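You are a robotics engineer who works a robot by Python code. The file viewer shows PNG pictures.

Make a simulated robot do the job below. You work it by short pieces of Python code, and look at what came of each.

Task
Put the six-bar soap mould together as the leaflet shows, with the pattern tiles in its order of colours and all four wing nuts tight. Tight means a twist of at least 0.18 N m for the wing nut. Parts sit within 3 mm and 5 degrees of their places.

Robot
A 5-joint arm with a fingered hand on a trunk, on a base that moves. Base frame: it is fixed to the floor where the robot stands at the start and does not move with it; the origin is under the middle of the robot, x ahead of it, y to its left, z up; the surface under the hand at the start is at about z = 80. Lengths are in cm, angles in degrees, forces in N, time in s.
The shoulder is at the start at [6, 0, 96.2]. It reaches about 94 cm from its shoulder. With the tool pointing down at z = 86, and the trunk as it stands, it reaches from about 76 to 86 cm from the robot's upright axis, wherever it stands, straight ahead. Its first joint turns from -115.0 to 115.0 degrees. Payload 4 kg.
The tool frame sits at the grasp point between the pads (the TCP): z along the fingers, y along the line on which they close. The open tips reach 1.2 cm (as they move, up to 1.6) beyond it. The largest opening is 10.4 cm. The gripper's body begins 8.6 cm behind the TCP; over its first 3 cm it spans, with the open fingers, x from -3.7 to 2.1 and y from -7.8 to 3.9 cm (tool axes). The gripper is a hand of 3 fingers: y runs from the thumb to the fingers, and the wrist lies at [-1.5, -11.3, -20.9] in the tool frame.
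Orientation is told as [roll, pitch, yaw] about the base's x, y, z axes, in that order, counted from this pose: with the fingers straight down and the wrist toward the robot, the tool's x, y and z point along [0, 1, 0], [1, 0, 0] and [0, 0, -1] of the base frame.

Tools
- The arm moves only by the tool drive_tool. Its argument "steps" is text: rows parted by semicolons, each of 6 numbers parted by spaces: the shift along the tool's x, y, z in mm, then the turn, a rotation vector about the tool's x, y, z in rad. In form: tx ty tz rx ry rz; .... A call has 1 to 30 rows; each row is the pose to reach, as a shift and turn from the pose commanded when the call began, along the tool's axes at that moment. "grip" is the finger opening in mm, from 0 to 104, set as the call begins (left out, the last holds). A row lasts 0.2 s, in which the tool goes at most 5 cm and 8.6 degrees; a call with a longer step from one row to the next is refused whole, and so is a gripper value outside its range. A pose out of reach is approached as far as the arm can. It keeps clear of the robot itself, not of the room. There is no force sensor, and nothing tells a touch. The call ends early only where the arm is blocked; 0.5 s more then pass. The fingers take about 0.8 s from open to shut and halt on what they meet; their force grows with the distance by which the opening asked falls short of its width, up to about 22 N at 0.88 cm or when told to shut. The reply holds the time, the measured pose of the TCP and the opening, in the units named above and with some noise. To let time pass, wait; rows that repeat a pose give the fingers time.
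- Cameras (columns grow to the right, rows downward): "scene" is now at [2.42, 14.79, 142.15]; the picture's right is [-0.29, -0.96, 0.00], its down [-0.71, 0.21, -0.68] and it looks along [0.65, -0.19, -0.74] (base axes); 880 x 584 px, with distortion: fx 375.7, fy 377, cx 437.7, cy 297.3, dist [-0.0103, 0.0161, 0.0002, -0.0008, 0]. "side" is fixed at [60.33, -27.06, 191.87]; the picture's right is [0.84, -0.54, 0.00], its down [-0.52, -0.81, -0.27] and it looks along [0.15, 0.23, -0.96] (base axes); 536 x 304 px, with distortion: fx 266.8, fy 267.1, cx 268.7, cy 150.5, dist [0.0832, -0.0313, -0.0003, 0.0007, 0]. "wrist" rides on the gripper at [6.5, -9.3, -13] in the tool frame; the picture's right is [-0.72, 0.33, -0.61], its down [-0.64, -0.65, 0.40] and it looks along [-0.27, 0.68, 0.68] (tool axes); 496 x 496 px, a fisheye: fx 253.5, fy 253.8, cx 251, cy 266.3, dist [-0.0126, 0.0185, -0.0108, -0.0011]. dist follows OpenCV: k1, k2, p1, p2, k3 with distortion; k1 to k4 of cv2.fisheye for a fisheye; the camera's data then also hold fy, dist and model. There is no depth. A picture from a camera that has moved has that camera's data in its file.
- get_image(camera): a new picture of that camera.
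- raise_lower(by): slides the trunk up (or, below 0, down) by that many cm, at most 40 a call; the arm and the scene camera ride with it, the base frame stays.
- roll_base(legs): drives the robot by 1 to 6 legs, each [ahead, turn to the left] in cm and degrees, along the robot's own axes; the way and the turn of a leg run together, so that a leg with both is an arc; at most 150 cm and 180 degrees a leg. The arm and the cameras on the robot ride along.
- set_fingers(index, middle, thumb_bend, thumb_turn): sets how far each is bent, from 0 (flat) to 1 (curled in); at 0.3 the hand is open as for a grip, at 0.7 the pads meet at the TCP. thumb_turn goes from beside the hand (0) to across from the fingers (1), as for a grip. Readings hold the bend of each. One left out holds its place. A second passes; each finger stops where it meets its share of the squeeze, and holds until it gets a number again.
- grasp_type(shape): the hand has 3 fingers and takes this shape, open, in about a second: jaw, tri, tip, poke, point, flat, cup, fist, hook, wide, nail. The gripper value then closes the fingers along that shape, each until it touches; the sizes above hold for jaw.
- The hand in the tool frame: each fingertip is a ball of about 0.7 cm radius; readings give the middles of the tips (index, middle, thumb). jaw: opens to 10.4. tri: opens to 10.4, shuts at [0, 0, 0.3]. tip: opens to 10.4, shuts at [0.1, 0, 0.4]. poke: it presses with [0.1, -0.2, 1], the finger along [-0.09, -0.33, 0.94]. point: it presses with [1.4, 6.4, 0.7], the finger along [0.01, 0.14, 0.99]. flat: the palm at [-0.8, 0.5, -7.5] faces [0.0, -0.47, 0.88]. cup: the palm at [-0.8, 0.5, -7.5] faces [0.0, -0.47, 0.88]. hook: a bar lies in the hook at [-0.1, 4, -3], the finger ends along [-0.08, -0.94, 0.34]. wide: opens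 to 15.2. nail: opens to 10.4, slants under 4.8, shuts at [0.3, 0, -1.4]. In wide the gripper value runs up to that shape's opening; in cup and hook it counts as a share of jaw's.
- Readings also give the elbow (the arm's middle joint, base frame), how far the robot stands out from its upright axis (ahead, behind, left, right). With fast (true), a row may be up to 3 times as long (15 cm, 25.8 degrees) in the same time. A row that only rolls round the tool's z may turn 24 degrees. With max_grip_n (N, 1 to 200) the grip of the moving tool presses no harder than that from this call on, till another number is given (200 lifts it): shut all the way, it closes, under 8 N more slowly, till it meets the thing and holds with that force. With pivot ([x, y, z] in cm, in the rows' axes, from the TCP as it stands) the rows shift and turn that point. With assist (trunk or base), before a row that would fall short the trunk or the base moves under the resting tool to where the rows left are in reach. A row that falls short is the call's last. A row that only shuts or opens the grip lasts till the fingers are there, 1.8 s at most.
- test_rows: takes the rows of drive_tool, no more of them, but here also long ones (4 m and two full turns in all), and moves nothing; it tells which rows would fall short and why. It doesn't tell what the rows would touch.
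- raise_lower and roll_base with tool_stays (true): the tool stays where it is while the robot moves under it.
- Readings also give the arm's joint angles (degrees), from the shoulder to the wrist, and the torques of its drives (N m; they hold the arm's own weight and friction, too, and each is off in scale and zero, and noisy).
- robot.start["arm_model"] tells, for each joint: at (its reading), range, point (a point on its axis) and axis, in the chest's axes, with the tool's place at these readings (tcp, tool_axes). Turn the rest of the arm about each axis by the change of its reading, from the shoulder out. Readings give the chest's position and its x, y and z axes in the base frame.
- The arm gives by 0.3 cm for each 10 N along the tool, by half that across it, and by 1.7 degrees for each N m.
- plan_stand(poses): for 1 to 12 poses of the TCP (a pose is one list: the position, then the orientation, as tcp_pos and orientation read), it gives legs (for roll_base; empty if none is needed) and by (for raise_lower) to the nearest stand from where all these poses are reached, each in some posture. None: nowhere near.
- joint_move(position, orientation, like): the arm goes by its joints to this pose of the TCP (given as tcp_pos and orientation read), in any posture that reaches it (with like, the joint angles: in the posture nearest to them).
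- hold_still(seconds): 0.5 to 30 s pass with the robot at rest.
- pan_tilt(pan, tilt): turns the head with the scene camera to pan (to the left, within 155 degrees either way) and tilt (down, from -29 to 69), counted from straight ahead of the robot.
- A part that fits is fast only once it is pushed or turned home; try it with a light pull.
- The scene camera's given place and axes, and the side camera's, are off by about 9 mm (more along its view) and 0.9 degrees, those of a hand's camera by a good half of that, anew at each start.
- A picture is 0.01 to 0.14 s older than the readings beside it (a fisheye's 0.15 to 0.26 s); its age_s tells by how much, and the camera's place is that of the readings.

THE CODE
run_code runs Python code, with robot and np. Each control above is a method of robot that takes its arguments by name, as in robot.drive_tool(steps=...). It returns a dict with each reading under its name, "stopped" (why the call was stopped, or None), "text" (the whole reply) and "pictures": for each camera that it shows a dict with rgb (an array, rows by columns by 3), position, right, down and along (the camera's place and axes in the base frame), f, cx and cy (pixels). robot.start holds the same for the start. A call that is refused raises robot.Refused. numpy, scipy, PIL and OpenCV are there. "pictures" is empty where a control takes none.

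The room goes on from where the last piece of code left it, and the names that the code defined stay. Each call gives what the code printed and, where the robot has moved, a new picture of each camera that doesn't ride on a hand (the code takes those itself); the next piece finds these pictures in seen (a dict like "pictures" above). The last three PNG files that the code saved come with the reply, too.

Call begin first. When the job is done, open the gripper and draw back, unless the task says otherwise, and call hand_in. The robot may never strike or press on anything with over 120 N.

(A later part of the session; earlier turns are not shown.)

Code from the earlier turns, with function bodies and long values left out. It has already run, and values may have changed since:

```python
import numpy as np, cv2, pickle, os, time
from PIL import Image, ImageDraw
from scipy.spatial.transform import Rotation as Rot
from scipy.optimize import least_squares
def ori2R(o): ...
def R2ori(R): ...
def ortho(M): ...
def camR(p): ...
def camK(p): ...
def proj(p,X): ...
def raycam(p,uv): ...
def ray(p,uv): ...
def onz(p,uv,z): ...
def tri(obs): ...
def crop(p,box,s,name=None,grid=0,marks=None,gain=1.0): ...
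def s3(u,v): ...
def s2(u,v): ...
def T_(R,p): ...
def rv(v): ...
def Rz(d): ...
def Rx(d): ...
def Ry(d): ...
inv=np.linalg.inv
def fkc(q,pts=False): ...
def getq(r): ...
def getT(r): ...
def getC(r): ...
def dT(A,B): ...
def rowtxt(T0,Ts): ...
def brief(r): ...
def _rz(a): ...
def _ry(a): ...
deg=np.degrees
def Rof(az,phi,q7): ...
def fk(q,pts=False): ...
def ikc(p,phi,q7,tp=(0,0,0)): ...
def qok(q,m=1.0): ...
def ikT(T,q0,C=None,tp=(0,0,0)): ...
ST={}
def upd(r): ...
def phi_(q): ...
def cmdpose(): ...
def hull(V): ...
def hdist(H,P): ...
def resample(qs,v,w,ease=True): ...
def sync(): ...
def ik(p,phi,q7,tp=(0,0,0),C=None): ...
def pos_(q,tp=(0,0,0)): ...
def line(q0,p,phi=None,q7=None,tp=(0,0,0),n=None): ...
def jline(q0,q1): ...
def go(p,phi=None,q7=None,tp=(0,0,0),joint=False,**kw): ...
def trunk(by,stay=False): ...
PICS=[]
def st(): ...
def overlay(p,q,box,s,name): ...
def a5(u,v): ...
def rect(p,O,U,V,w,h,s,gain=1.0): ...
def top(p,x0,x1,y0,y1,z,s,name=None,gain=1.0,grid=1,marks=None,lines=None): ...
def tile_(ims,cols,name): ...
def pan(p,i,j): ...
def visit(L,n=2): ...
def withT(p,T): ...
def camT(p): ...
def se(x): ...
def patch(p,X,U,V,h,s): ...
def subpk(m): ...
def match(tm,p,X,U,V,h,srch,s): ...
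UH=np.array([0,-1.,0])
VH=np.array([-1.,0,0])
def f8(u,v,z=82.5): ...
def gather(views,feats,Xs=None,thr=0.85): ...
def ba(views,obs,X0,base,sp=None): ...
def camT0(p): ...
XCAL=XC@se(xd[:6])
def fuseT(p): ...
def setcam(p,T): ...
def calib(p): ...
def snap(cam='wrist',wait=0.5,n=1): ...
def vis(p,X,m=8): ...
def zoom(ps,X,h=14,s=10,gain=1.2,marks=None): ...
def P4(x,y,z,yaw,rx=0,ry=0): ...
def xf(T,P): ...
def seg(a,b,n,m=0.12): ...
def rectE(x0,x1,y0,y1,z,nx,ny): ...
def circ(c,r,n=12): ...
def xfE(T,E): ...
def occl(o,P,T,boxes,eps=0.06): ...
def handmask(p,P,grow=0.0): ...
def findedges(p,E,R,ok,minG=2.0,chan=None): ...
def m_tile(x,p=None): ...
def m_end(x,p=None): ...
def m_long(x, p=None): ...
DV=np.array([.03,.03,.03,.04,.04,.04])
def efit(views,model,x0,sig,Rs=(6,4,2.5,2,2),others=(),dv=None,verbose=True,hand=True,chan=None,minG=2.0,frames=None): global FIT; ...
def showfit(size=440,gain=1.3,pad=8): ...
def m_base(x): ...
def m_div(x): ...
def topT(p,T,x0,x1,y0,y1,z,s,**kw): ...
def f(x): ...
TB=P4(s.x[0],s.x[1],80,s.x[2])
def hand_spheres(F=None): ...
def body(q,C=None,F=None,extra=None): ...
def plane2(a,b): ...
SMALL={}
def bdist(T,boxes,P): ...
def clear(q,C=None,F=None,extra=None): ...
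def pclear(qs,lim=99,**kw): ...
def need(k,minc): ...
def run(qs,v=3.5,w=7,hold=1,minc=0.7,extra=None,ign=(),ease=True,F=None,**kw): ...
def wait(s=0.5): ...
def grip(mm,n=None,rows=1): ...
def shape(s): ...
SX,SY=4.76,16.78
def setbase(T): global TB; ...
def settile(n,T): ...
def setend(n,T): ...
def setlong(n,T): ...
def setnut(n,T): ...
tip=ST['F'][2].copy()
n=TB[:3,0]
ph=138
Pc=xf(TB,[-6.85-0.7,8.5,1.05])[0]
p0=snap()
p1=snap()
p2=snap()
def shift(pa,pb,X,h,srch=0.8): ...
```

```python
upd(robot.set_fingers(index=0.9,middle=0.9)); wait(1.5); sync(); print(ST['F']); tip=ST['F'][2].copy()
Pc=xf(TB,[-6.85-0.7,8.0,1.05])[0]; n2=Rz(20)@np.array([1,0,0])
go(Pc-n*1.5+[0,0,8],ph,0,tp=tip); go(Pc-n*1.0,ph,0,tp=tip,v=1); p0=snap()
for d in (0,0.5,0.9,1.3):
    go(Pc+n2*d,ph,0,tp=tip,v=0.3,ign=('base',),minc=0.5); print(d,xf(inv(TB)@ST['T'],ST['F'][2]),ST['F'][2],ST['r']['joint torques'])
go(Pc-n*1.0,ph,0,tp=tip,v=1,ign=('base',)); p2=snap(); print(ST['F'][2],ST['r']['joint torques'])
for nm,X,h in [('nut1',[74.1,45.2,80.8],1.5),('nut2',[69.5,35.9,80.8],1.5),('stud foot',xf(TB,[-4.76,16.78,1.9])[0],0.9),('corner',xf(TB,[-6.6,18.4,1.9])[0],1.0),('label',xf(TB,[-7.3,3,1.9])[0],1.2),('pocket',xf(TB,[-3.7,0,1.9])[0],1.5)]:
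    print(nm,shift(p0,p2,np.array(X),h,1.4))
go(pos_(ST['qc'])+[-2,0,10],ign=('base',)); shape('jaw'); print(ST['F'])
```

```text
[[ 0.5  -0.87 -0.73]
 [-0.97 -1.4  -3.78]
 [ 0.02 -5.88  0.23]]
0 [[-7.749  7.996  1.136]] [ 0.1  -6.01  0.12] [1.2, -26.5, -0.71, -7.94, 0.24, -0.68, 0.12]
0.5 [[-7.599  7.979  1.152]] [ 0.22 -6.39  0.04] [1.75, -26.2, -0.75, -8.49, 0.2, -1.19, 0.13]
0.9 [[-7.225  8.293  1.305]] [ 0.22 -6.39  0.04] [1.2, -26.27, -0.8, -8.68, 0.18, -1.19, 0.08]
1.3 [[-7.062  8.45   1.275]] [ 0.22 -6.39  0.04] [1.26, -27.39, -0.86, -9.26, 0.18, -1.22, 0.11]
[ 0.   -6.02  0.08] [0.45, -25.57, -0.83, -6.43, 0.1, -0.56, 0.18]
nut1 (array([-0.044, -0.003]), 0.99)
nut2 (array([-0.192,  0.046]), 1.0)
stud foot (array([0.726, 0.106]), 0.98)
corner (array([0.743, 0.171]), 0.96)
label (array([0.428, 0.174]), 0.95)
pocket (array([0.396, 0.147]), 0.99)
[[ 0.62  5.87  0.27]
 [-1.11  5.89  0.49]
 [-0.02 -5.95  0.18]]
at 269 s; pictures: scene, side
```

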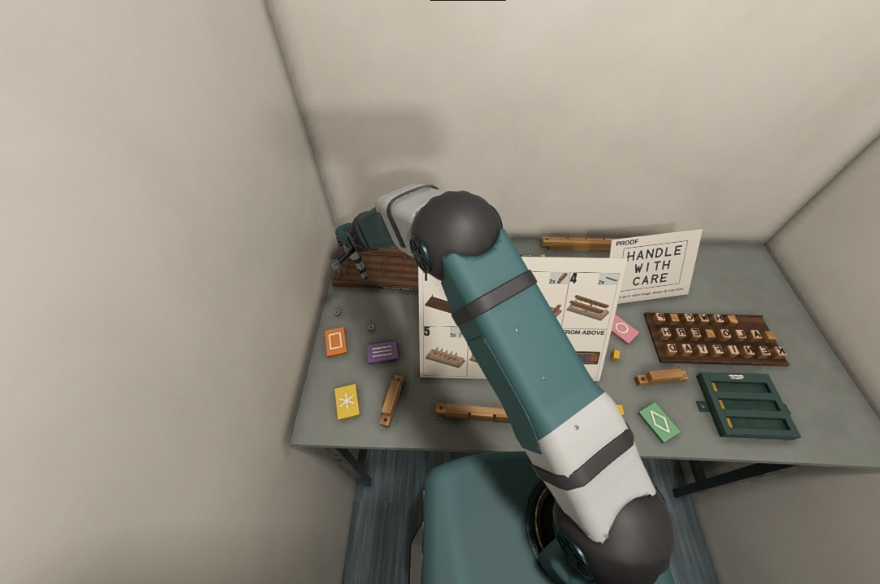

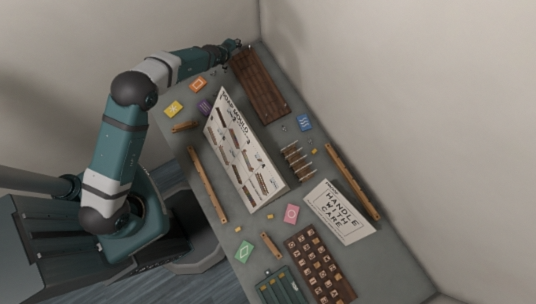

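```python
src=open('lib6.py').read()
src=src[src.rindex('def efit('):src.index('def showfit',src.rindex('def efit('))]
src=src.replace("frames=None):","frames=None,sil=False):").replace("            M.append(findedges","            if sil: ok&=silh(p,E,Ti,B)\n            M.append(findedges")
lib=src+r'''
def silh(p,E,T,B,px=1.2):
    uv=proj(p,E[:,:3]); t=proj(p,E[:,:3]+0.05*E[:,3:])-uv; t/=np.linalg.norm(t,axis=1)[:,None]+1e-9; n=np.c_[-t[:,1],t[:,0]]
    h=[occl(p['position'],p['position']+ray(p,uv+s*px*n)*300,T,B) for s in (-1,1)]
    return h[0]!=h[1]
def chroma(im):
    l=im.sum(2,keepdims=True)+25; return (im/l*420).astype(np.float32)
def m_base(x):
    W,L,H=x[6:9]
    E=rectE(-W/2,W/2,-L/2,L/2,H,14,38)+rectE(-W/2,W/2,-L/2,L/2,0,14,38)
    return P4(*x[:6]),[((-W/2,-L/2,0),(W/2,L/2,H))],np.vstack(E)
def x6(T): 
    e=Rot.from_matrix(T[:3,:3]).as_euler('xyz',degrees=True); return np.r_[T[:3,3],e[2],e[0],e[1]]
def big(): return [(np.eye(4),[((68,-19.4,100),(71.2,22.8,106.6))])]
'''
open('lib8.py','w').write(lib); exec(lib)
BV=[PICS[i] for i in (12,13,14,15,16,17,18,19,20,35,36,38)]
TB0=TB.copy()
xb=efit(BV,m_base,np.r_[x6(TB0),13.7,37.7,1.8],[1,1,0,2,0,0,.3,.3,.3],dv=DV,Rs=(3,2,2,1.5),sil=True,chan=chroma); print(x6(TB0)); ims=showfit(600,1.7)[3:9]
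tile_(ims,3,'a.png')
xb=efit(BV,m_base,np.r_[x6(TB0),13.7,37.7,1.8],[1,1,0,2,0,0,.3,.3,.3],dv=DV,Rs=(3,2,2,1.5),sil=True)
print(FIT['dz'].round(2))
```

```text
fit [88.203 28.694 80.    -2.863  0.     0.    13.873 37.658  1.833] sd [0.01 0.02 0.03 0.02 0.04 0.03] n [95, 104, 127, 124, 93, 68, 41, 28, 102, 40, 44, 53] med 0.25
[88.148 28.662 80.    -2.429  0.     0.   ]
fit [88.173 28.651 80.    -2.629  0.     0.    13.837 37.747  1.887] sd [0.01 0.02 0.03 0.02 0.04 0.03] n [93, 100, 86, 124, 91, 68, 41, 28, 102, 36, 44, 54] med 0.18
[[-0.01  0.02 -0.02 -0.02 -0.04 -0.03]
 [ 0.02 -0.02  0.    0.02  0.03  0.03]
 [ 0.05  0.01  0.03 -0.01  0.08 -0.  ]
 [ 0.07 -0.04  0.04  0.06  0.07 -0.02]
 [ 0.02 -0.    0.02 -0.    0.02 -0.  ]
 [ 0.    0.   -0.02  0.01 -0.01 -0.01]
 [ 0.01  0.04 -0.   -0.03  0.   -0.03]
 [-0.    0.04  0.01 -0.03  0.01 -0.04]
 [-0.03 -0.03  0.01  0.02 -0.03 -0.05]
 [-0.04 -0.02  0.01  0.04 -0.04  0.01]
 [-0.01 -0.01 -0.    0.   -0.01  0.  ]
 [-0.05  0.    0.01  0.01 -0.04  0.02]]
at 269 s; pictures: a.png
```

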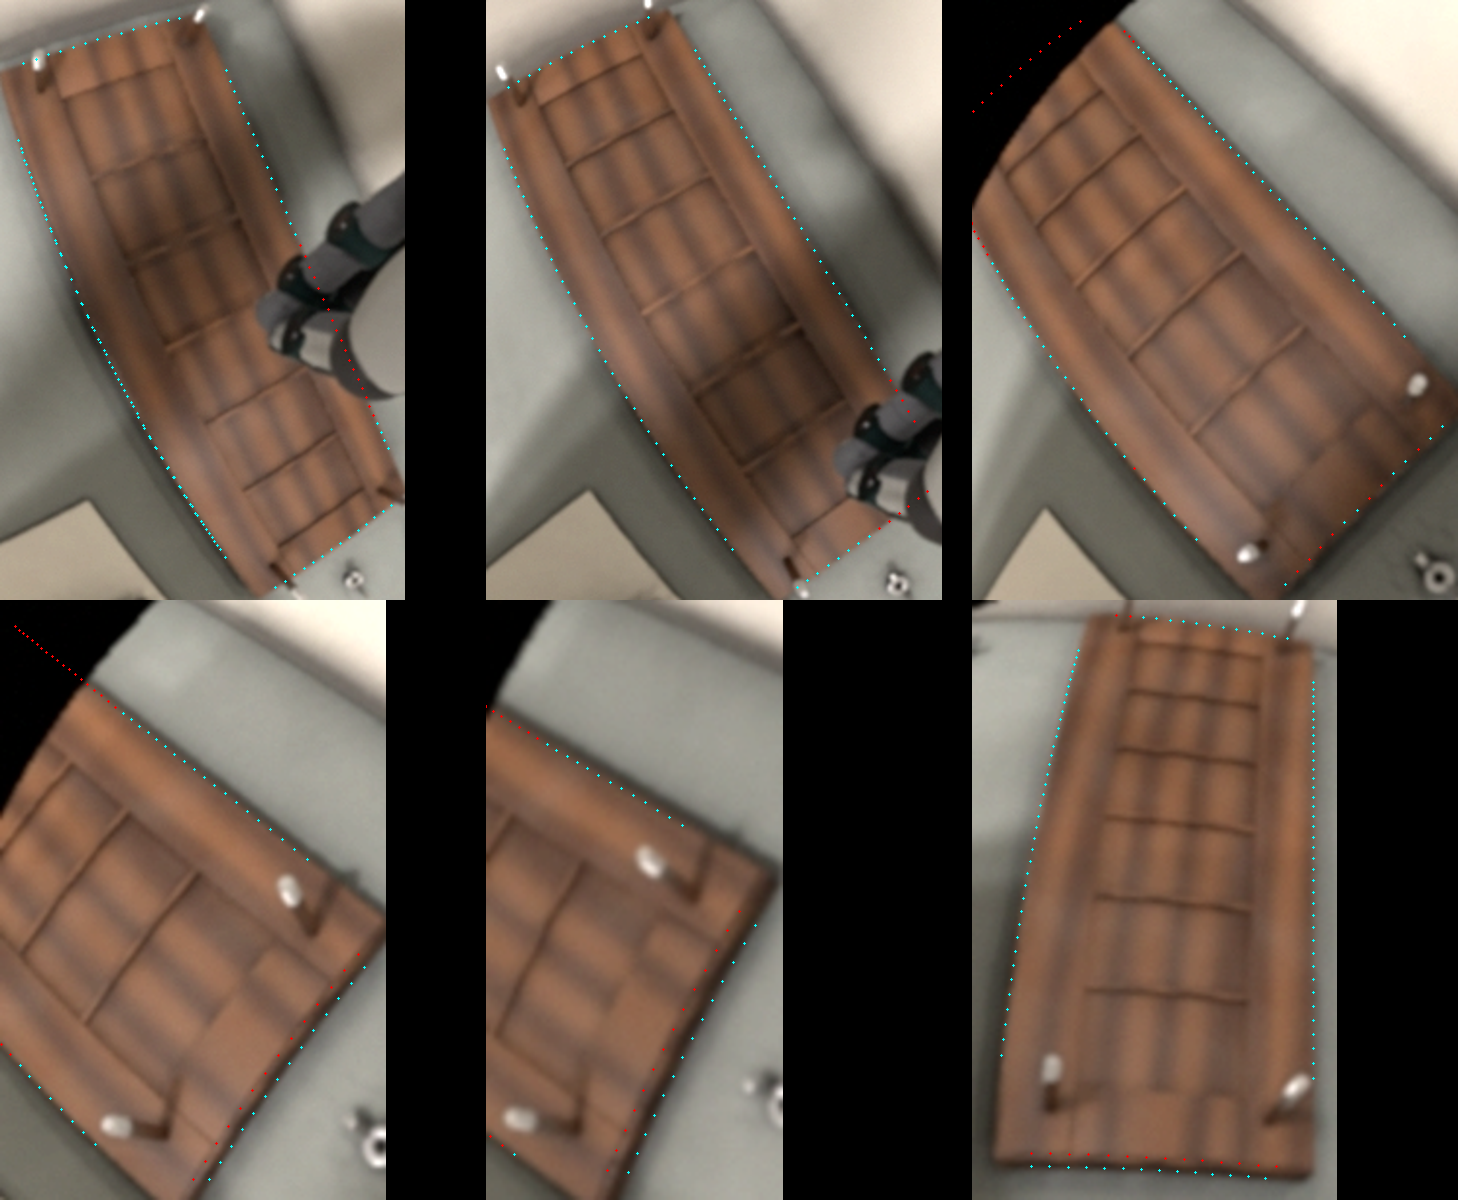

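```python
lib=r'''
BASE=[13.83,37.74,1.88]
def m_base(x):
    W,L,H=x[6:9]; E=[]
    for z in (0,H):
        for s in (-1,1): E+=[seg([s*W/2,-L/2,z],[s*W/2,L/2,z],48,.02),seg([-W/2,s*L/2,z],[W/2,s*L/2,z],18,.05)]
    return P4(*x[:6]),[((-W/2,-L/2,0),(W/2,L/2,H))],np.vstack(E)
def fitbase(views,T=None,Rs=(5,3,2,1.5),sig=(1,1,2),**kw):
    T=TB if T is None else T
    oth=[v for k,v in SMALL.items() if k not in('base',)]
    x=efit(views,m_base,np.r_[x6(T),BASE],[sig[0],sig[1],0,sig[2],0,0,0,0,0],dv=DV,Rs=Rs,sil=True,others=oth,**kw)
    return P4(*x[:6])
def yfit(p,yaw,pitch=0,tp=(0,0,0),C=None,flip=False):
    """(phi,q7) so that the closing line has the given yaw and pitch (+ = fingers lower), tool point tp at p"""
    C=ST['C0'] if C is None else C
    y=Rz(yaw)@Ry(pitch)@np.array([1.,0,0])
    def f(x):
        q=ik(p,x[0],x[1],tp,C)
        if q is None: return np.ones(3)*10
        return C[:3,:3]@fk(q)[:3,1]-y
    s=least_squares(f,[217.,170.*flip] if flip else [143.+pitch,0.]); assert s.cost<1e-7,('no fit',s.x); return s.x
def goy(p,yaw,pitch=0,tp=(0,0,0),**kw):
    """straight line keeping closing-line yaw/pitch interpolated"""
    q0=ST['qc']; T0=ST['C0']@fk(q0); p0=pos_(q0,tp); y=T0[:3,1]; y0=deg(np.arctan2(y[1],y[0])); pt0=-deg(np.arcsin(y[2])); p=np.array(p,float)
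    n=int(max(np.linalg.norm(p-p0)/1.5,abs(yaw-y0)/3,abs(pitch-pt0)/3,2)); qs=[q0]
    for t in np.linspace(0,1,n+1)[1:]:
        P=p0+(p-p0)*t; a=yfit(P,y0+(yaw-y0)*t,pt0+(pitch-pt0)*t,tp); qs.append(ik(P,a[0],a[1],tp))
    return run(qs,**kw)
def tilt(T): return deg(np.arcsin(T[2,0]))
'''
open('lib8.py','a').write(lib); exec(lib)
grip(30); print(ST['F'])
go([84,32,104],165,0); pa=snap(); go([88,18,102],170,0); pb=snap(); go([89,9,96],165,0); pc=snap()
setbase(fitbase([pa,pb,pc],P4(88.55,28.8,80,-3.6))); tile_(showfit(500,1.6),3,'a.png')
S=xf(TB,[SX,-SY,5.2])[0]; print(S)
for ph in (143,148,153):
    print(ph,pclear([ik(S,ph,0)],lim=4),pclear([ik([96.2,10.6,85.2],ph,0)],lim=4))
```

```text
[[ 0.63  2.17  0.36]
 [-1.12  2.32  0.47]
 [ 0.04 -2.27  0.3 ]]
fit [88.706 28.74  80.    -3.843  0.     0.    13.83  37.74   1.88 ] sd [0.02 0.03 0.04] n [115, 114, 113] med 0.25
[92.33  11.679 85.2  ]
143 {'back': 3.94, 'leaf': 2.29, 'base': 2.25, 'studs': 1.16} {'back': 0.07, 'leaf': 3.6, 'base': 2.29, 'studs': 0.07}
148 {'back': 3.74, 'table': 3.96, 'leaf': 3.58, 'base': 2.06, 'studs': 1.12} {'back': -0.13, 'table': 3.96, 'base': 2.49, 'studs': 0.16}
153 {'back': 3.57, 'table': 3.78, 'base': 1.88, 'studs': 1.06} {'back': -0.3, 'table': 3.78, 'base': 2.69, 'studs': 0.33}
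at 281 s; pictures: scene, side, a.png
```

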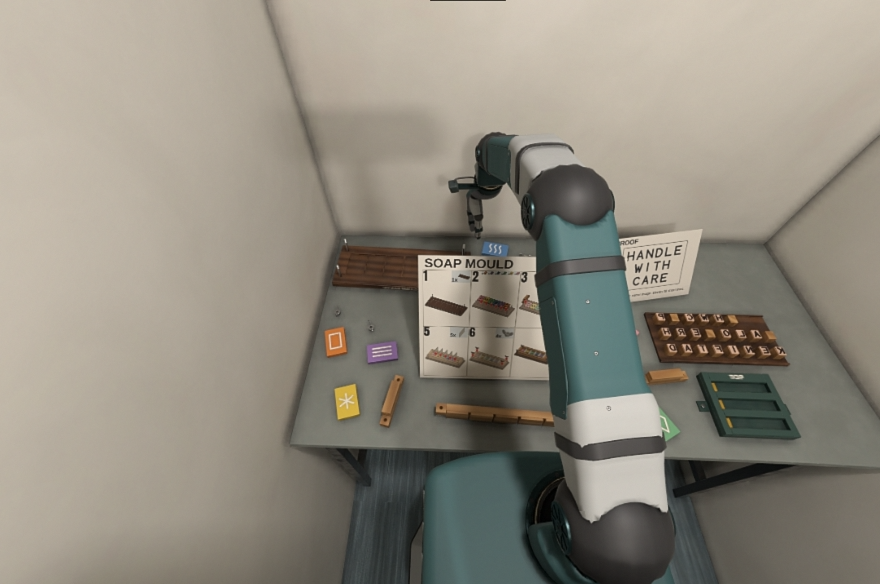

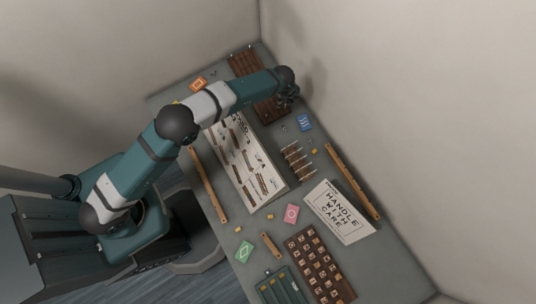

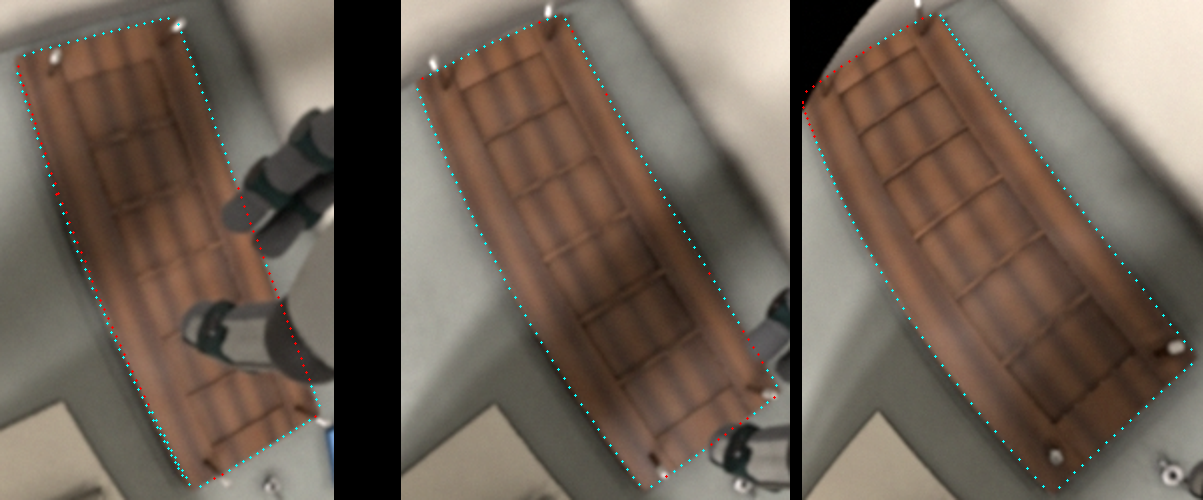

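```python
for nm,F in [('open',[[0.6,5.9,0.3],[-1.1,5.9,0.4],[0,-6,0.2]]),('shut',[[0.6,0.7,0.4],[-1.1,0.7,0.4],[0,-0.8,0.3]]),('poke',[[0.16,0.11,0.32],[-0.92,-0.39,-4.7],[0.6,-0.29,-4.13]]),('wide',[[0.58,8.18,-1.52],[-1.1,8.24,-1.36],[-0.01,-8.29,-1.53]])]:
    P_,r_=hand_spheres(np.array(F)); P_,r_=P_[11:],r_[11:]; print(nm,(P_-r_[:,None]).min(0),(P_+r_[:,None]).max(0))
# look at the hand from its side with the head camera
go([84,9,116],170,0); go([62,-20,124],170,0,joint=True); 
q=ik([58,-12,140],95,90); print(q,pclear([q],lim=10)); run(jline(ST['qc'],q))
upd(robot.pan_tilt(pan=-25,tilt=25))
ims=[]; HS=[]
for g in (30,4,73):
    grip(g); wait(); p=snap('scene'); HS.append(p); c=proj(p,xf(ST['T'],[0,-3,-8]))[0].astype(int)
    overlay(p,ST['q'],np.array([c[0]-130,c[1]-130,c[0]+130,c[1]+130]),2.4,'t.png'); ims.append(Image.open('t.png').copy()); print(ST['F'])
os.remove('t.png'); tile_(ims,3,'a.png')
```

```text
open [-2.5   -7.513 -9.7  ] [2.3  6.74 1.1 ]
shut [-2.5 -5.5 -9.7] [2.3   4.529 1.1  ]
poke [-2.5   -5.601 -9.7  ] [2.3   4.075 1.02 ]
wide [-2.5  -8.99 -9.7 ] [ 2.3   8.94 -0.66]
[ 25.058 -50.165 148.506  -3.341  90.   ] {'base': 9.0, 'studs': 9.0, 'yellow': 9.0, 'orange': 9.0, 'purple': 9.0, 'blue': 9.0, 'pink': 9.0, 'green': 9.0, 'endA': 9.0, 'endB': 9.0, 'longA': 9.0, 'longB': 9.0, 'nut1': 9.0, 'nut2': 9.0, 'nut3': 9.0, 'nut4': 9.0, 'rack': 9.0, 'div0': 9.0, 'div1': 9.0, 'div2': 9.0, 'div3': 9.0, 'div4': 9.0, 'q1': 9.0, 'q2': 9.0, 'q3': 9.0, 'case': 9.0, 'chase': 9.0}
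Traceback (most recent call last):
  File "code37", line 6, in <module>
    q=ik([58,-12,140],95,90); print(q,pclear([q],lim=10)); run(jline(ST['qc'],q))
                                                           ~~~^^^^^^^^^^^^^^^^^^^
AssertionError: ('joint range', [array([ 27.858, -17.868, 117.795,  39.304,  36.923])])
at 286 s; pictures: scene, side
```

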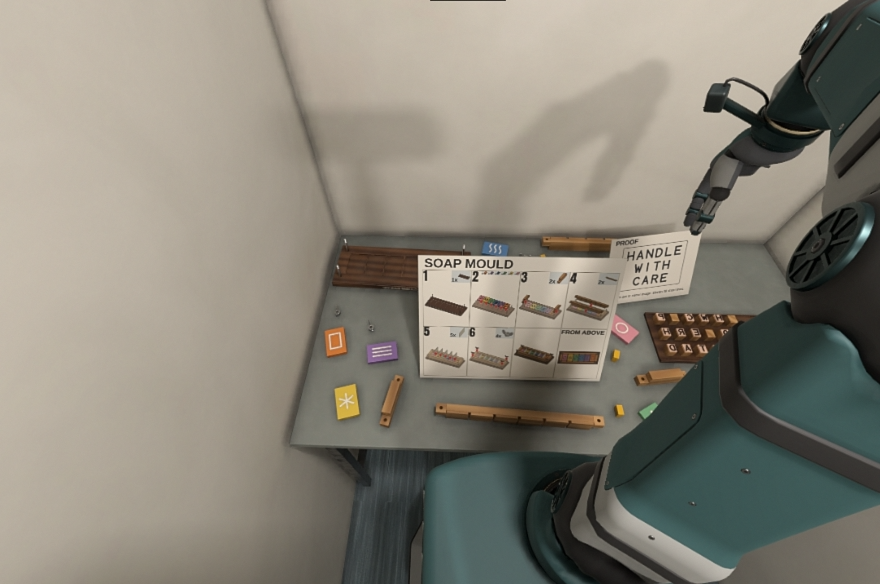

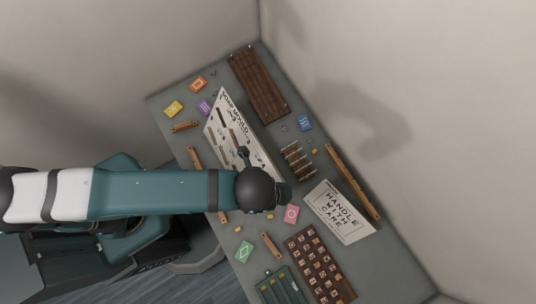

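```python
exec(open('lib7.py').read().split('SMALL={}')[1].split('def pclear')[0].split('\n',1)[1].replace("else 9.","else 99."))
q=ik([66,-28,133],190,-85); print(q,pclear([q],lim=10)); run(jline(ST['qc'],q))
upd(robot.pan_tilt(pan=-42,tilt=18))
ims=[]; HS=[]
for g in (30,4,73):
    grip(g); wait(); p=snap('scene'); HS.append(p); c=proj(p,xf(ST['T'],[0,-3,-8]))[0].astype(int)
    overlay(p,ST['q'],np.array([c[0]-100,c[1]-110,c[0]+100,c[1]+90]),3,'t.png'); ims.append(Image.open('t.png').copy()); print(ST['F'])
os.remove('t.png'); tile_(ims,3,'a.png')
```

```text
[ 29.874  35.37   39.307 115.323 -85.   ] {}
Traceback (most recent call last):
  File "code38", line 3, in <module>
    q=ik([66,-28,133],190,-85); print(q,pclear([q],lim=10)); run(jline(ST['qc'],q))
                                                             ~~~^^^^^^^^^^^^^^^^^^^
AssertionError: ('joint range', [array([ 29.874,  35.37 ,  39.307, 115.323, -85.   ])])
at 286 s; pictures: none, as the robot has not moved
```

```python
q=ik([66,-28,131],178,-85); print(q,pclear([q],lim=10)); run(jline(ST['qc'],q))
upd(robot.pan_tilt(pan=-42,tilt=22))
ims=[]; HS=[]
for g in (30,4,73):
    grip(g); wait(); p=snap('scene'); HS.append(p); c=proj(p,xf(ST['T'],[0,-3,-8]))[0].astype(int)
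    overlay(p,ST['q'],np.array([c[0]-100,c[1]-110,c[0]+100,c[1]+90]),3,'t.png'); ims.append(Image.open('t.png').copy()); print(ST['F'])
os.remove('t.png'); tile_(ims,3,'a.png')
```

```text
[ 29.873  21.805  62.75   93.445 -85.   ] {}
[[ 0.63  2.17  0.36]
 [-1.13  2.14  0.36]
 [ 0.06 -2.29  0.32]]
[[ 0.59  0.94  0.39]
 [-0.97  0.93  0.41]
 [ 0.05 -0.98  0.28]]
[[ 0.64  4.27  0.31]
 [-1.12  4.29  0.39]
 [-0.03 -4.43  0.27]]
at 297 s; pictures: scene, side, a.png
```

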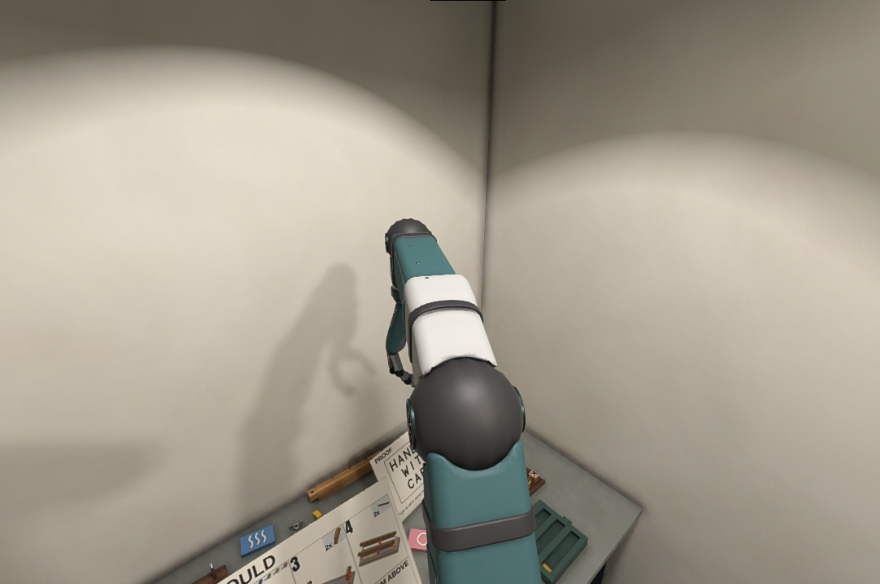

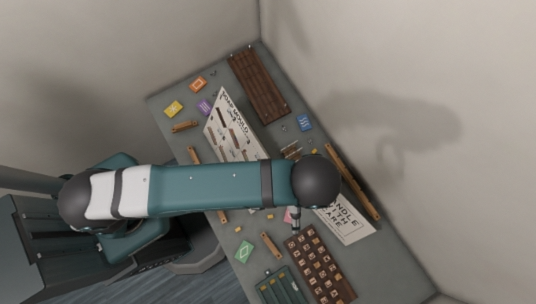

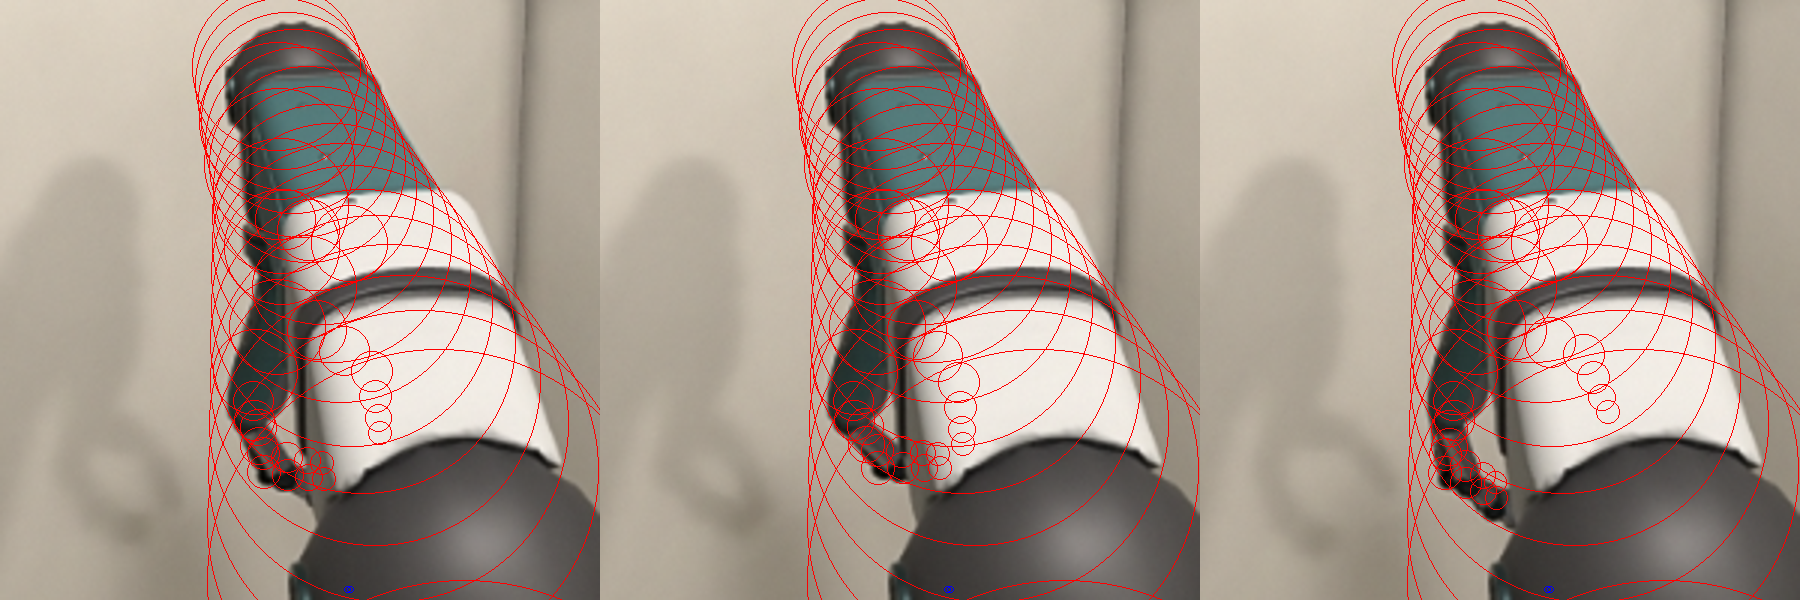

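```python
q=ik([60,-18,122],175,75); print(q,pclear([q],lim=10)); run(jline(ST['qc'],q))
upd(robot.pan_tilt(pan=-38,tilt=35))
ims=[]; HS=[]
for g in (30,4,73):
    grip(g); wait(); p=snap('scene'); HS.append(p); c=proj(p,xf(ST['T'],[0,-3,-8]))[0].astype(int)
    P_,r_=hand_spheres(); P_=xf(ST['T'],P_); box=np.array([c[0]-80,c[1]-100,c[0]+80,c[1]+90]); s=4
    im=crop(p,box,s,gain=1.4); d=ImageDraw.Draw(im); uv=(proj(p,P_)+[7,9]-box[:2]+.5)*s
    for (u,v),X,rr in zip(uv,P_,r_):
        k=rr/((X-p['position'])@p['along'])*p['f']*s; d.ellipse([u-k,v-k,u+k,v+k],outline=(255,0,0))
    ims.append(im)
tile_(ims,3,'a.png'); print((inv(ST['T'])@np.r_[p['position'],1]))
```

```text
[ 32.033  -2.923 108.73   69.193  75.   ] {}
[-42.958 -40.962 -28.636   1.   ]
at 310 s; pictures: scene, side, a.png
```

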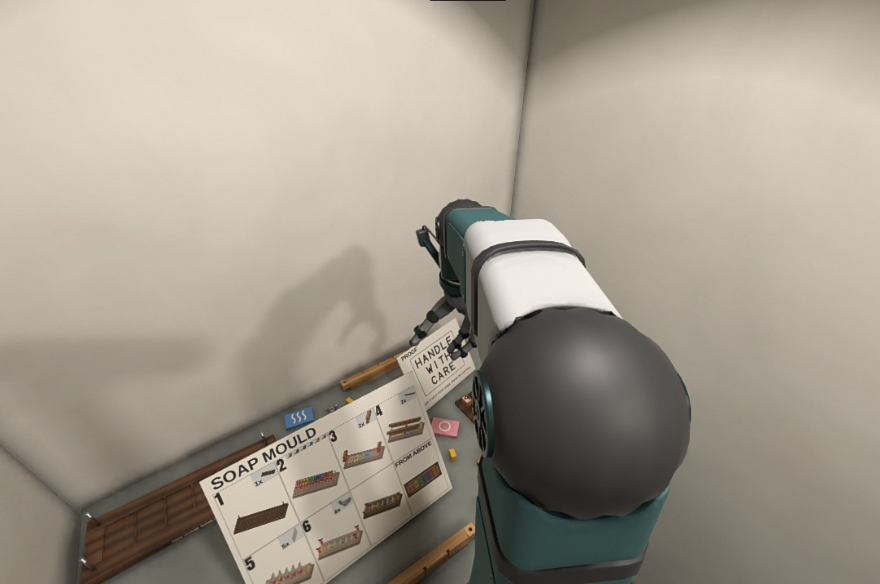

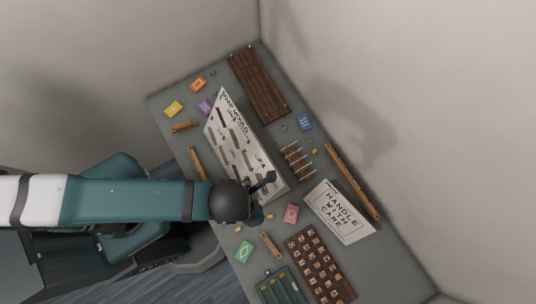

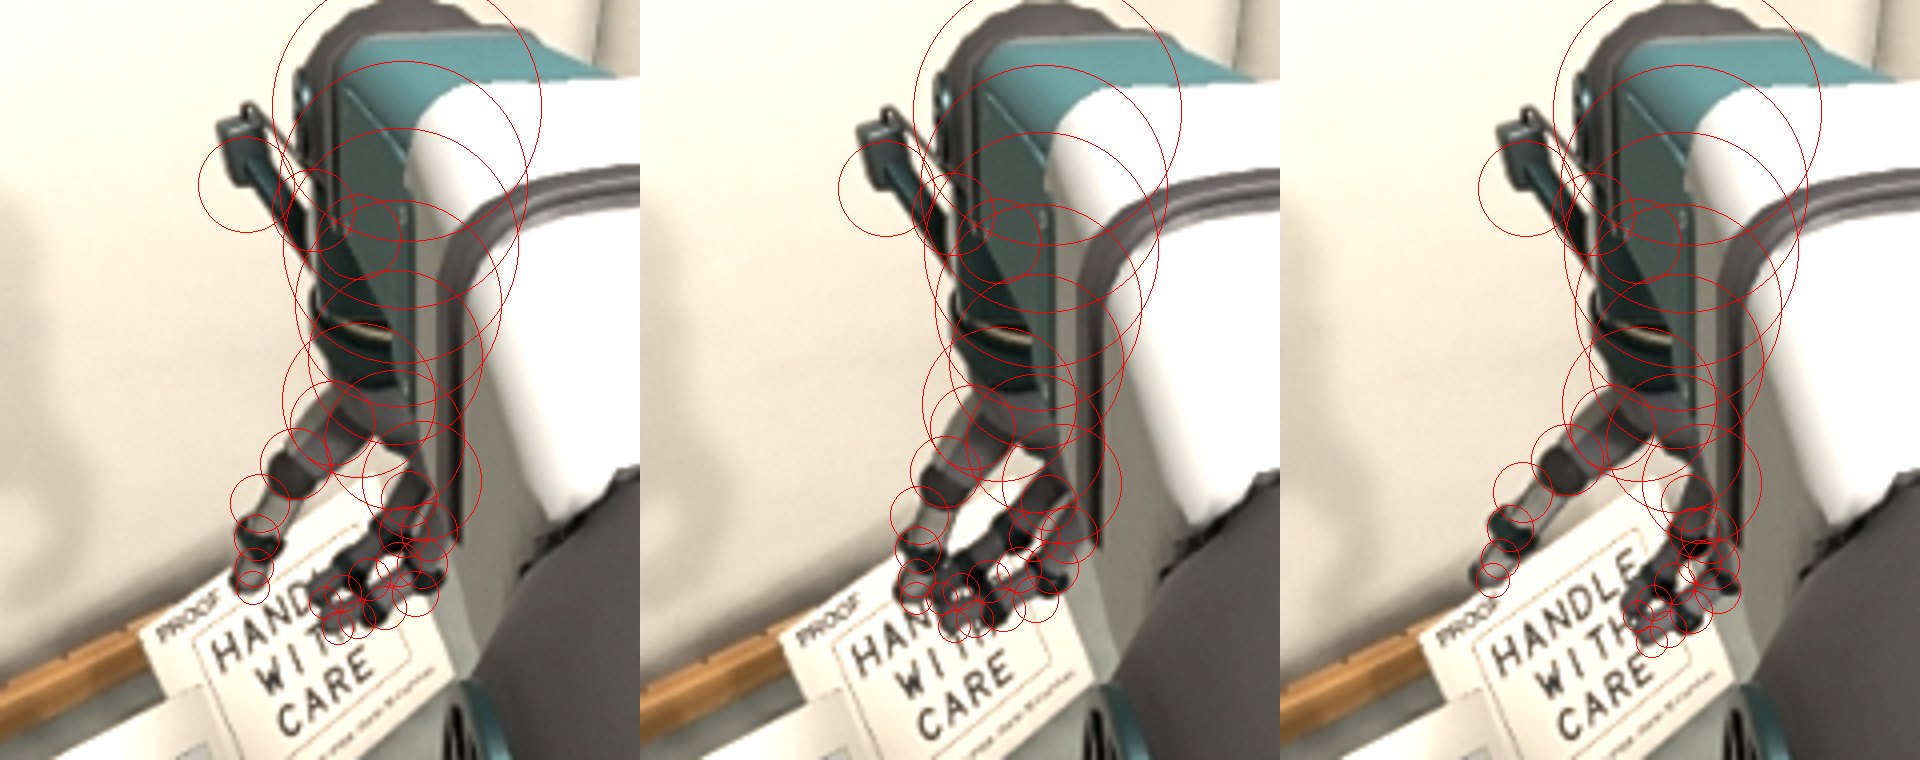

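```python
go([62,-20,124],170,0,joint=True)
def fplane(p,x=0.8,s=26):
    pt=withT(p,XCAL); im=Image.fromarray(rect(pt,[x,-8,-9],[0,1,0],[0,0,1],17,12,s,1.8)); d=ImageDraw.Draw(im)
    for y in range(-8,9):
        d.text(((y+8)*s,0),str(y),fill=(255,255,0))
        for z in range(-9,3): d.point([(y+8)*s,(z+9)*s],fill=(255,255,0))
    for z in range(-9,3): d.text((0,(z+9)*s-5),str(z),fill=(255,255,0))
    P_,r_=hand_spheres(p['F'])
    for k in list(range(11,17))+[27,28]:
        u,v,rr=(P_[k,1]+8)*s,(P_[k,2]+9)*s,r_[k]*s; d.ellipse([u-rr,v-rr,u+rr,v+rr],outline=(255,0,0))
    return im
ims=[]
for g in (104,73,30,4):
    grip(g); wait(); p=snap(wait=0); ims.append(fplane(p)); print('jaw',g,ST['F'].ravel(),ST['r']['finger_gap'])
grip(104); shape('tip')
for g in (85,73,30,10):
    grip(g); wait(); p=snap(wait=0); ims.append(fplane(p,0.3)); print('tip',g,ST['F'].ravel(),ST['r']['finger_gap'])
grip(104); shape('nail')
for g in (45,30,15,4):
    grip(g); wait(); p=snap(wait=0); ims.append(fplane(p,0.3)); print('nail',g,ST['F'].ravel(),ST['r']['finger_gap'])
grip(104); shape('jaw')
tile_(ims,4,'a.png')
```

```text
jaw 104 [ 0.6   5.89  0.32 -1.15  5.86  0.39 -0.03 -5.93  0.09] 9.62
jaw 73 [ 0.56  4.45  0.38 -1.06  4.24  0.43 -0.04 -4.41  0.25] 7.33
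jaw 30 [ 0.5   2.21  0.4  -1.1   2.22  0.32 -0.02 -2.33  0.3 ] 2.82
jaw 4 [ 0.61  0.93  0.45 -1.17  0.79  0.37  0.08 -0.79  0.19] 0.38
tip 85 [ 0.08  4.97  0.44 -0.82 -0.39 -4.7   0.12 -5.04  0.36] 8.08
tip 73 [ 0.02  4.28  0.4  -0.82 -0.39 -4.7   0.05 -4.49  0.31] 7.45
tip 30 [-0.01  2.11  0.4  -0.82 -0.39 -4.7   0.   -2.32  0.31] 2.85
tip 10 [ 0.1   1.11  0.42 -0.98 -0.4  -4.69  0.04 -1.24  0.27] 0.67
nail 45 [ 0.12  3.03 -1.4  -0.98 -0.4  -4.69  0.1  -3.03 -1.44] 4.43
nail 30 [ 0.24  2.28 -1.45 -0.98 -0.4  -4.69  0.08 -2.27 -1.49] 3.06
nail 15 [ 0.3   1.44 -1.3  -0.9  -0.47 -4.71  0.15 -1.55 -1.48] 1.5
nail 4 [ 0.44  0.92 -1.25 -0.93 -0.42 -4.7   0.16 -0.96 -1.5 ] 0.42
at 366 s; pictures: scene, side, a.png
```

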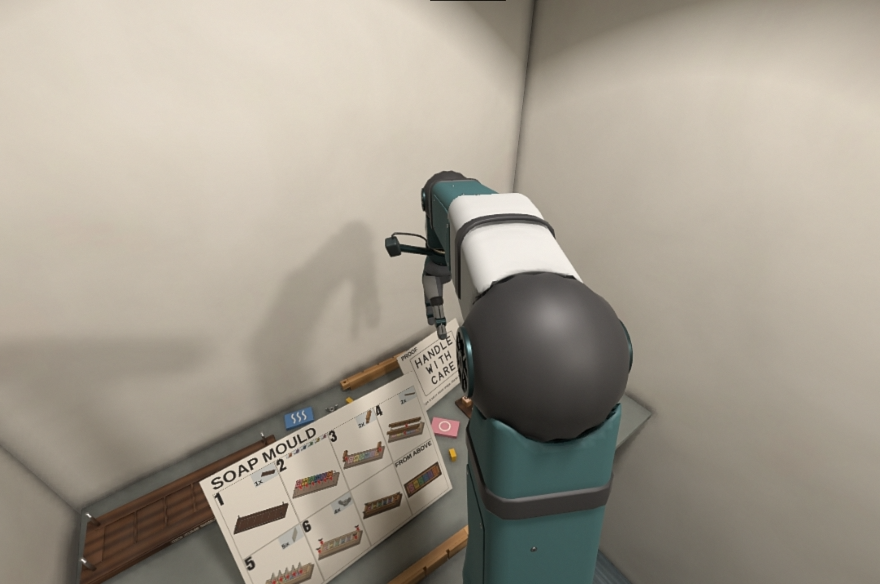

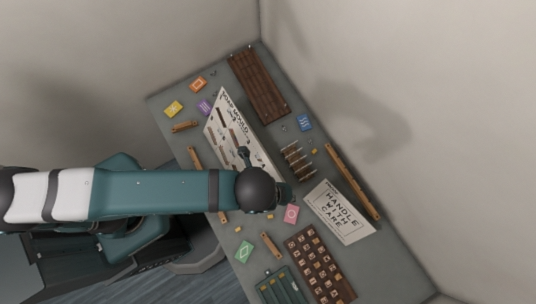

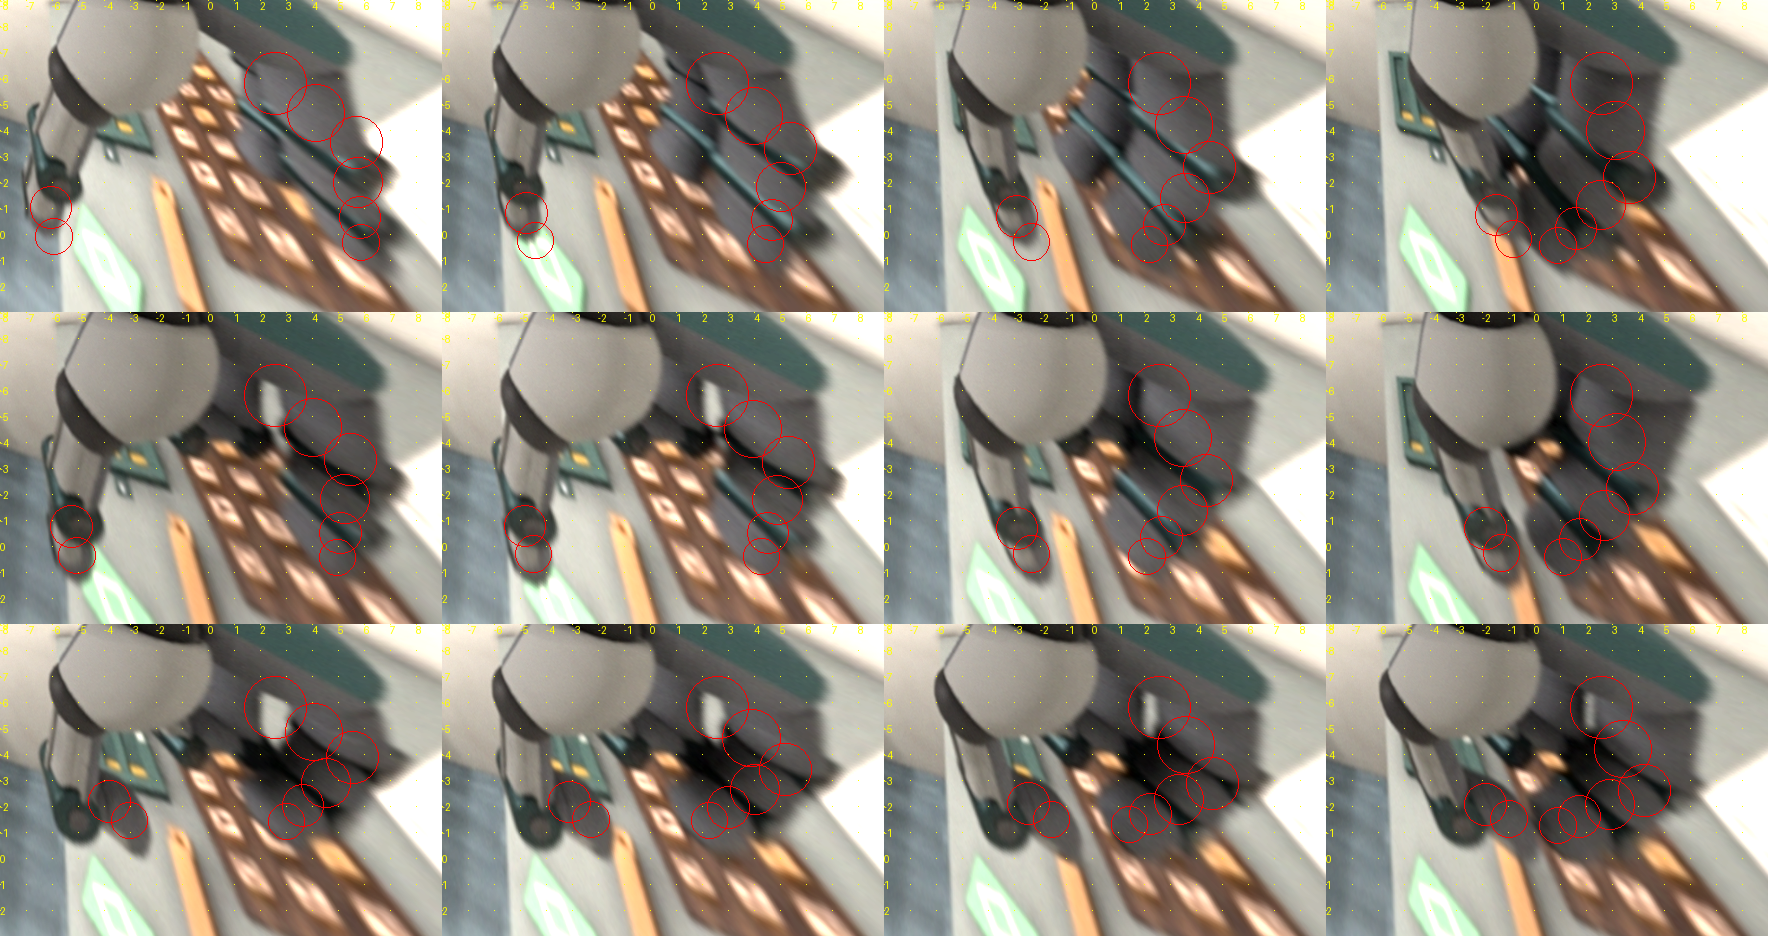

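```python
src=open('lib7.py').read(); src=src[src.index('def hand_spheres'):src.index('def body')].replace('8.0**2','8.2**2').replace("(CAMT+[0.25,-0.35,-0.5],1.9)","(CAMT+[0.3,-0.8,-0.8],1.9)")
open('lib8.py','a').write(src); exec(src)
src=open('lib7.py').read(); src=src[src.rindex('def clear('):src.rindex('def pclear')].replace("else 9.","else 99.")
open('lib8.py','a').write(src); exec(src)
grip(22)
S=xf(TB,[SX,-SY,4.6])[0]; tp=np.array([-0.15,0,0.35])
go([84,9,116],165,0,joint=True); go(S+[0,0,5],146,0,tp=tp); go(S,146,0,tp=tp,v=1); p=snap()
grip(0,12); wait(); print(ST['F'],ST['r']['finger_gap'])
go(S+[0.3,-2.6,0],146,0,tp=tp,v=0.3,ign=('studs',)); p1=snap(); print(ST['F'])
setbase(fitbase([p1],P4(88.7,26.6,80,-4.5),Rs=(10,8,5,3,2)))
tile_([crop(p,(100,180,400,480),2.5,gain=1.5),crop(p1,(100,180,400,480),2.5,gain=1.5)]+showfit(600,1.5),3,'a.png')
```

```text
[[ 0.45  0.3   0.2 ]
 [-1.15  0.29  0.21]
 [-0.17 -0.07  0.11]] 0.01
[[ 0.59  0.3   0.25]
 [-1.15  0.29  0.21]
 [-0.09  0.13  0.01]]
fit [89.638 26.345 80.    -2.74   0.     0.    13.83  37.74   1.88 ] sd [0.04 0.04 0.07] n [72] med 0.15
at 383 s; pictures: scene, side
```

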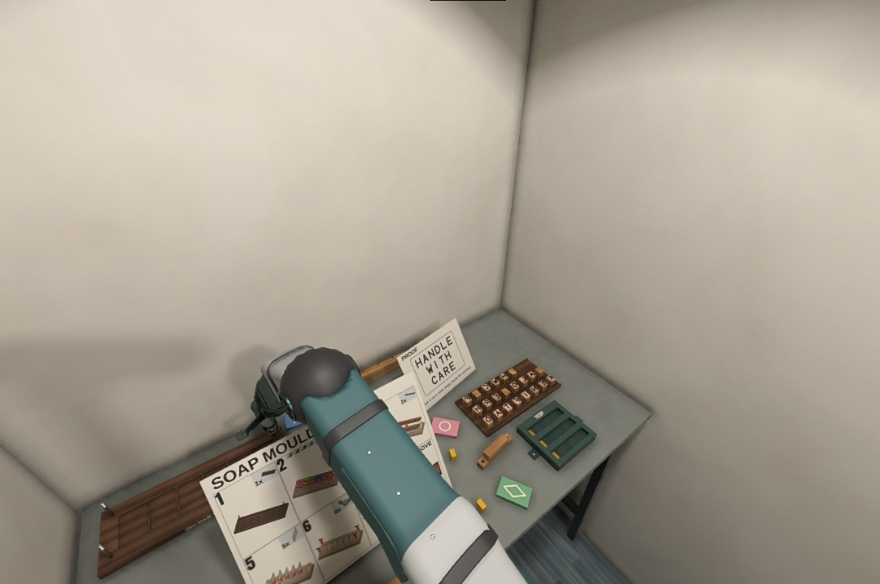

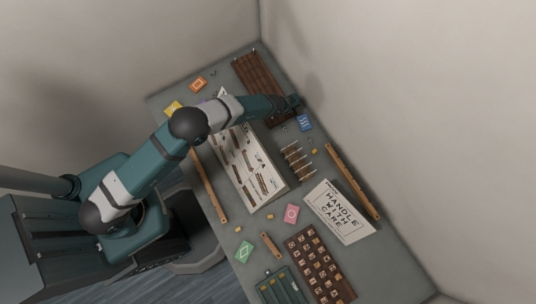

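```python
print(os.listdir('.'), tile_)
ims=[crop(p,(150,200,370,420),3,gain=1.8),crop(p1,(150,200,370,420),3,gain=1.8,marks=proj(p1,xf(TB,[[SX,-SY,z] for z in (1.9,4.6,7)])))]+showfit(600,1.5)
tile_(ims,3,'b.png'); print(xf(inv(ST['T'])@TB,[[SX,-SY,z] for z in (1.9,4.6,7)]))
```

```text
['now.json', '.link', 'lib3.py', '.new', 'a.png', 'lib4.py', '.mark', 'lib8.py', 'c.png', 'scene.png', 'w.png', '.shown', 'lib6.py', 'lib2.py', 'printed.txt', 'lib5.py', 'lib7.py', 'pics', 'lib1.py', 'side.png', 'b.png'] <function tile_ at 0x7fe27f1d65c0>
[[-0.094  1.162  3.075]
 [-0.103  1.026  0.379]
 [-0.112  0.904 -2.018]]
at 383 s; pictures: b.png
```

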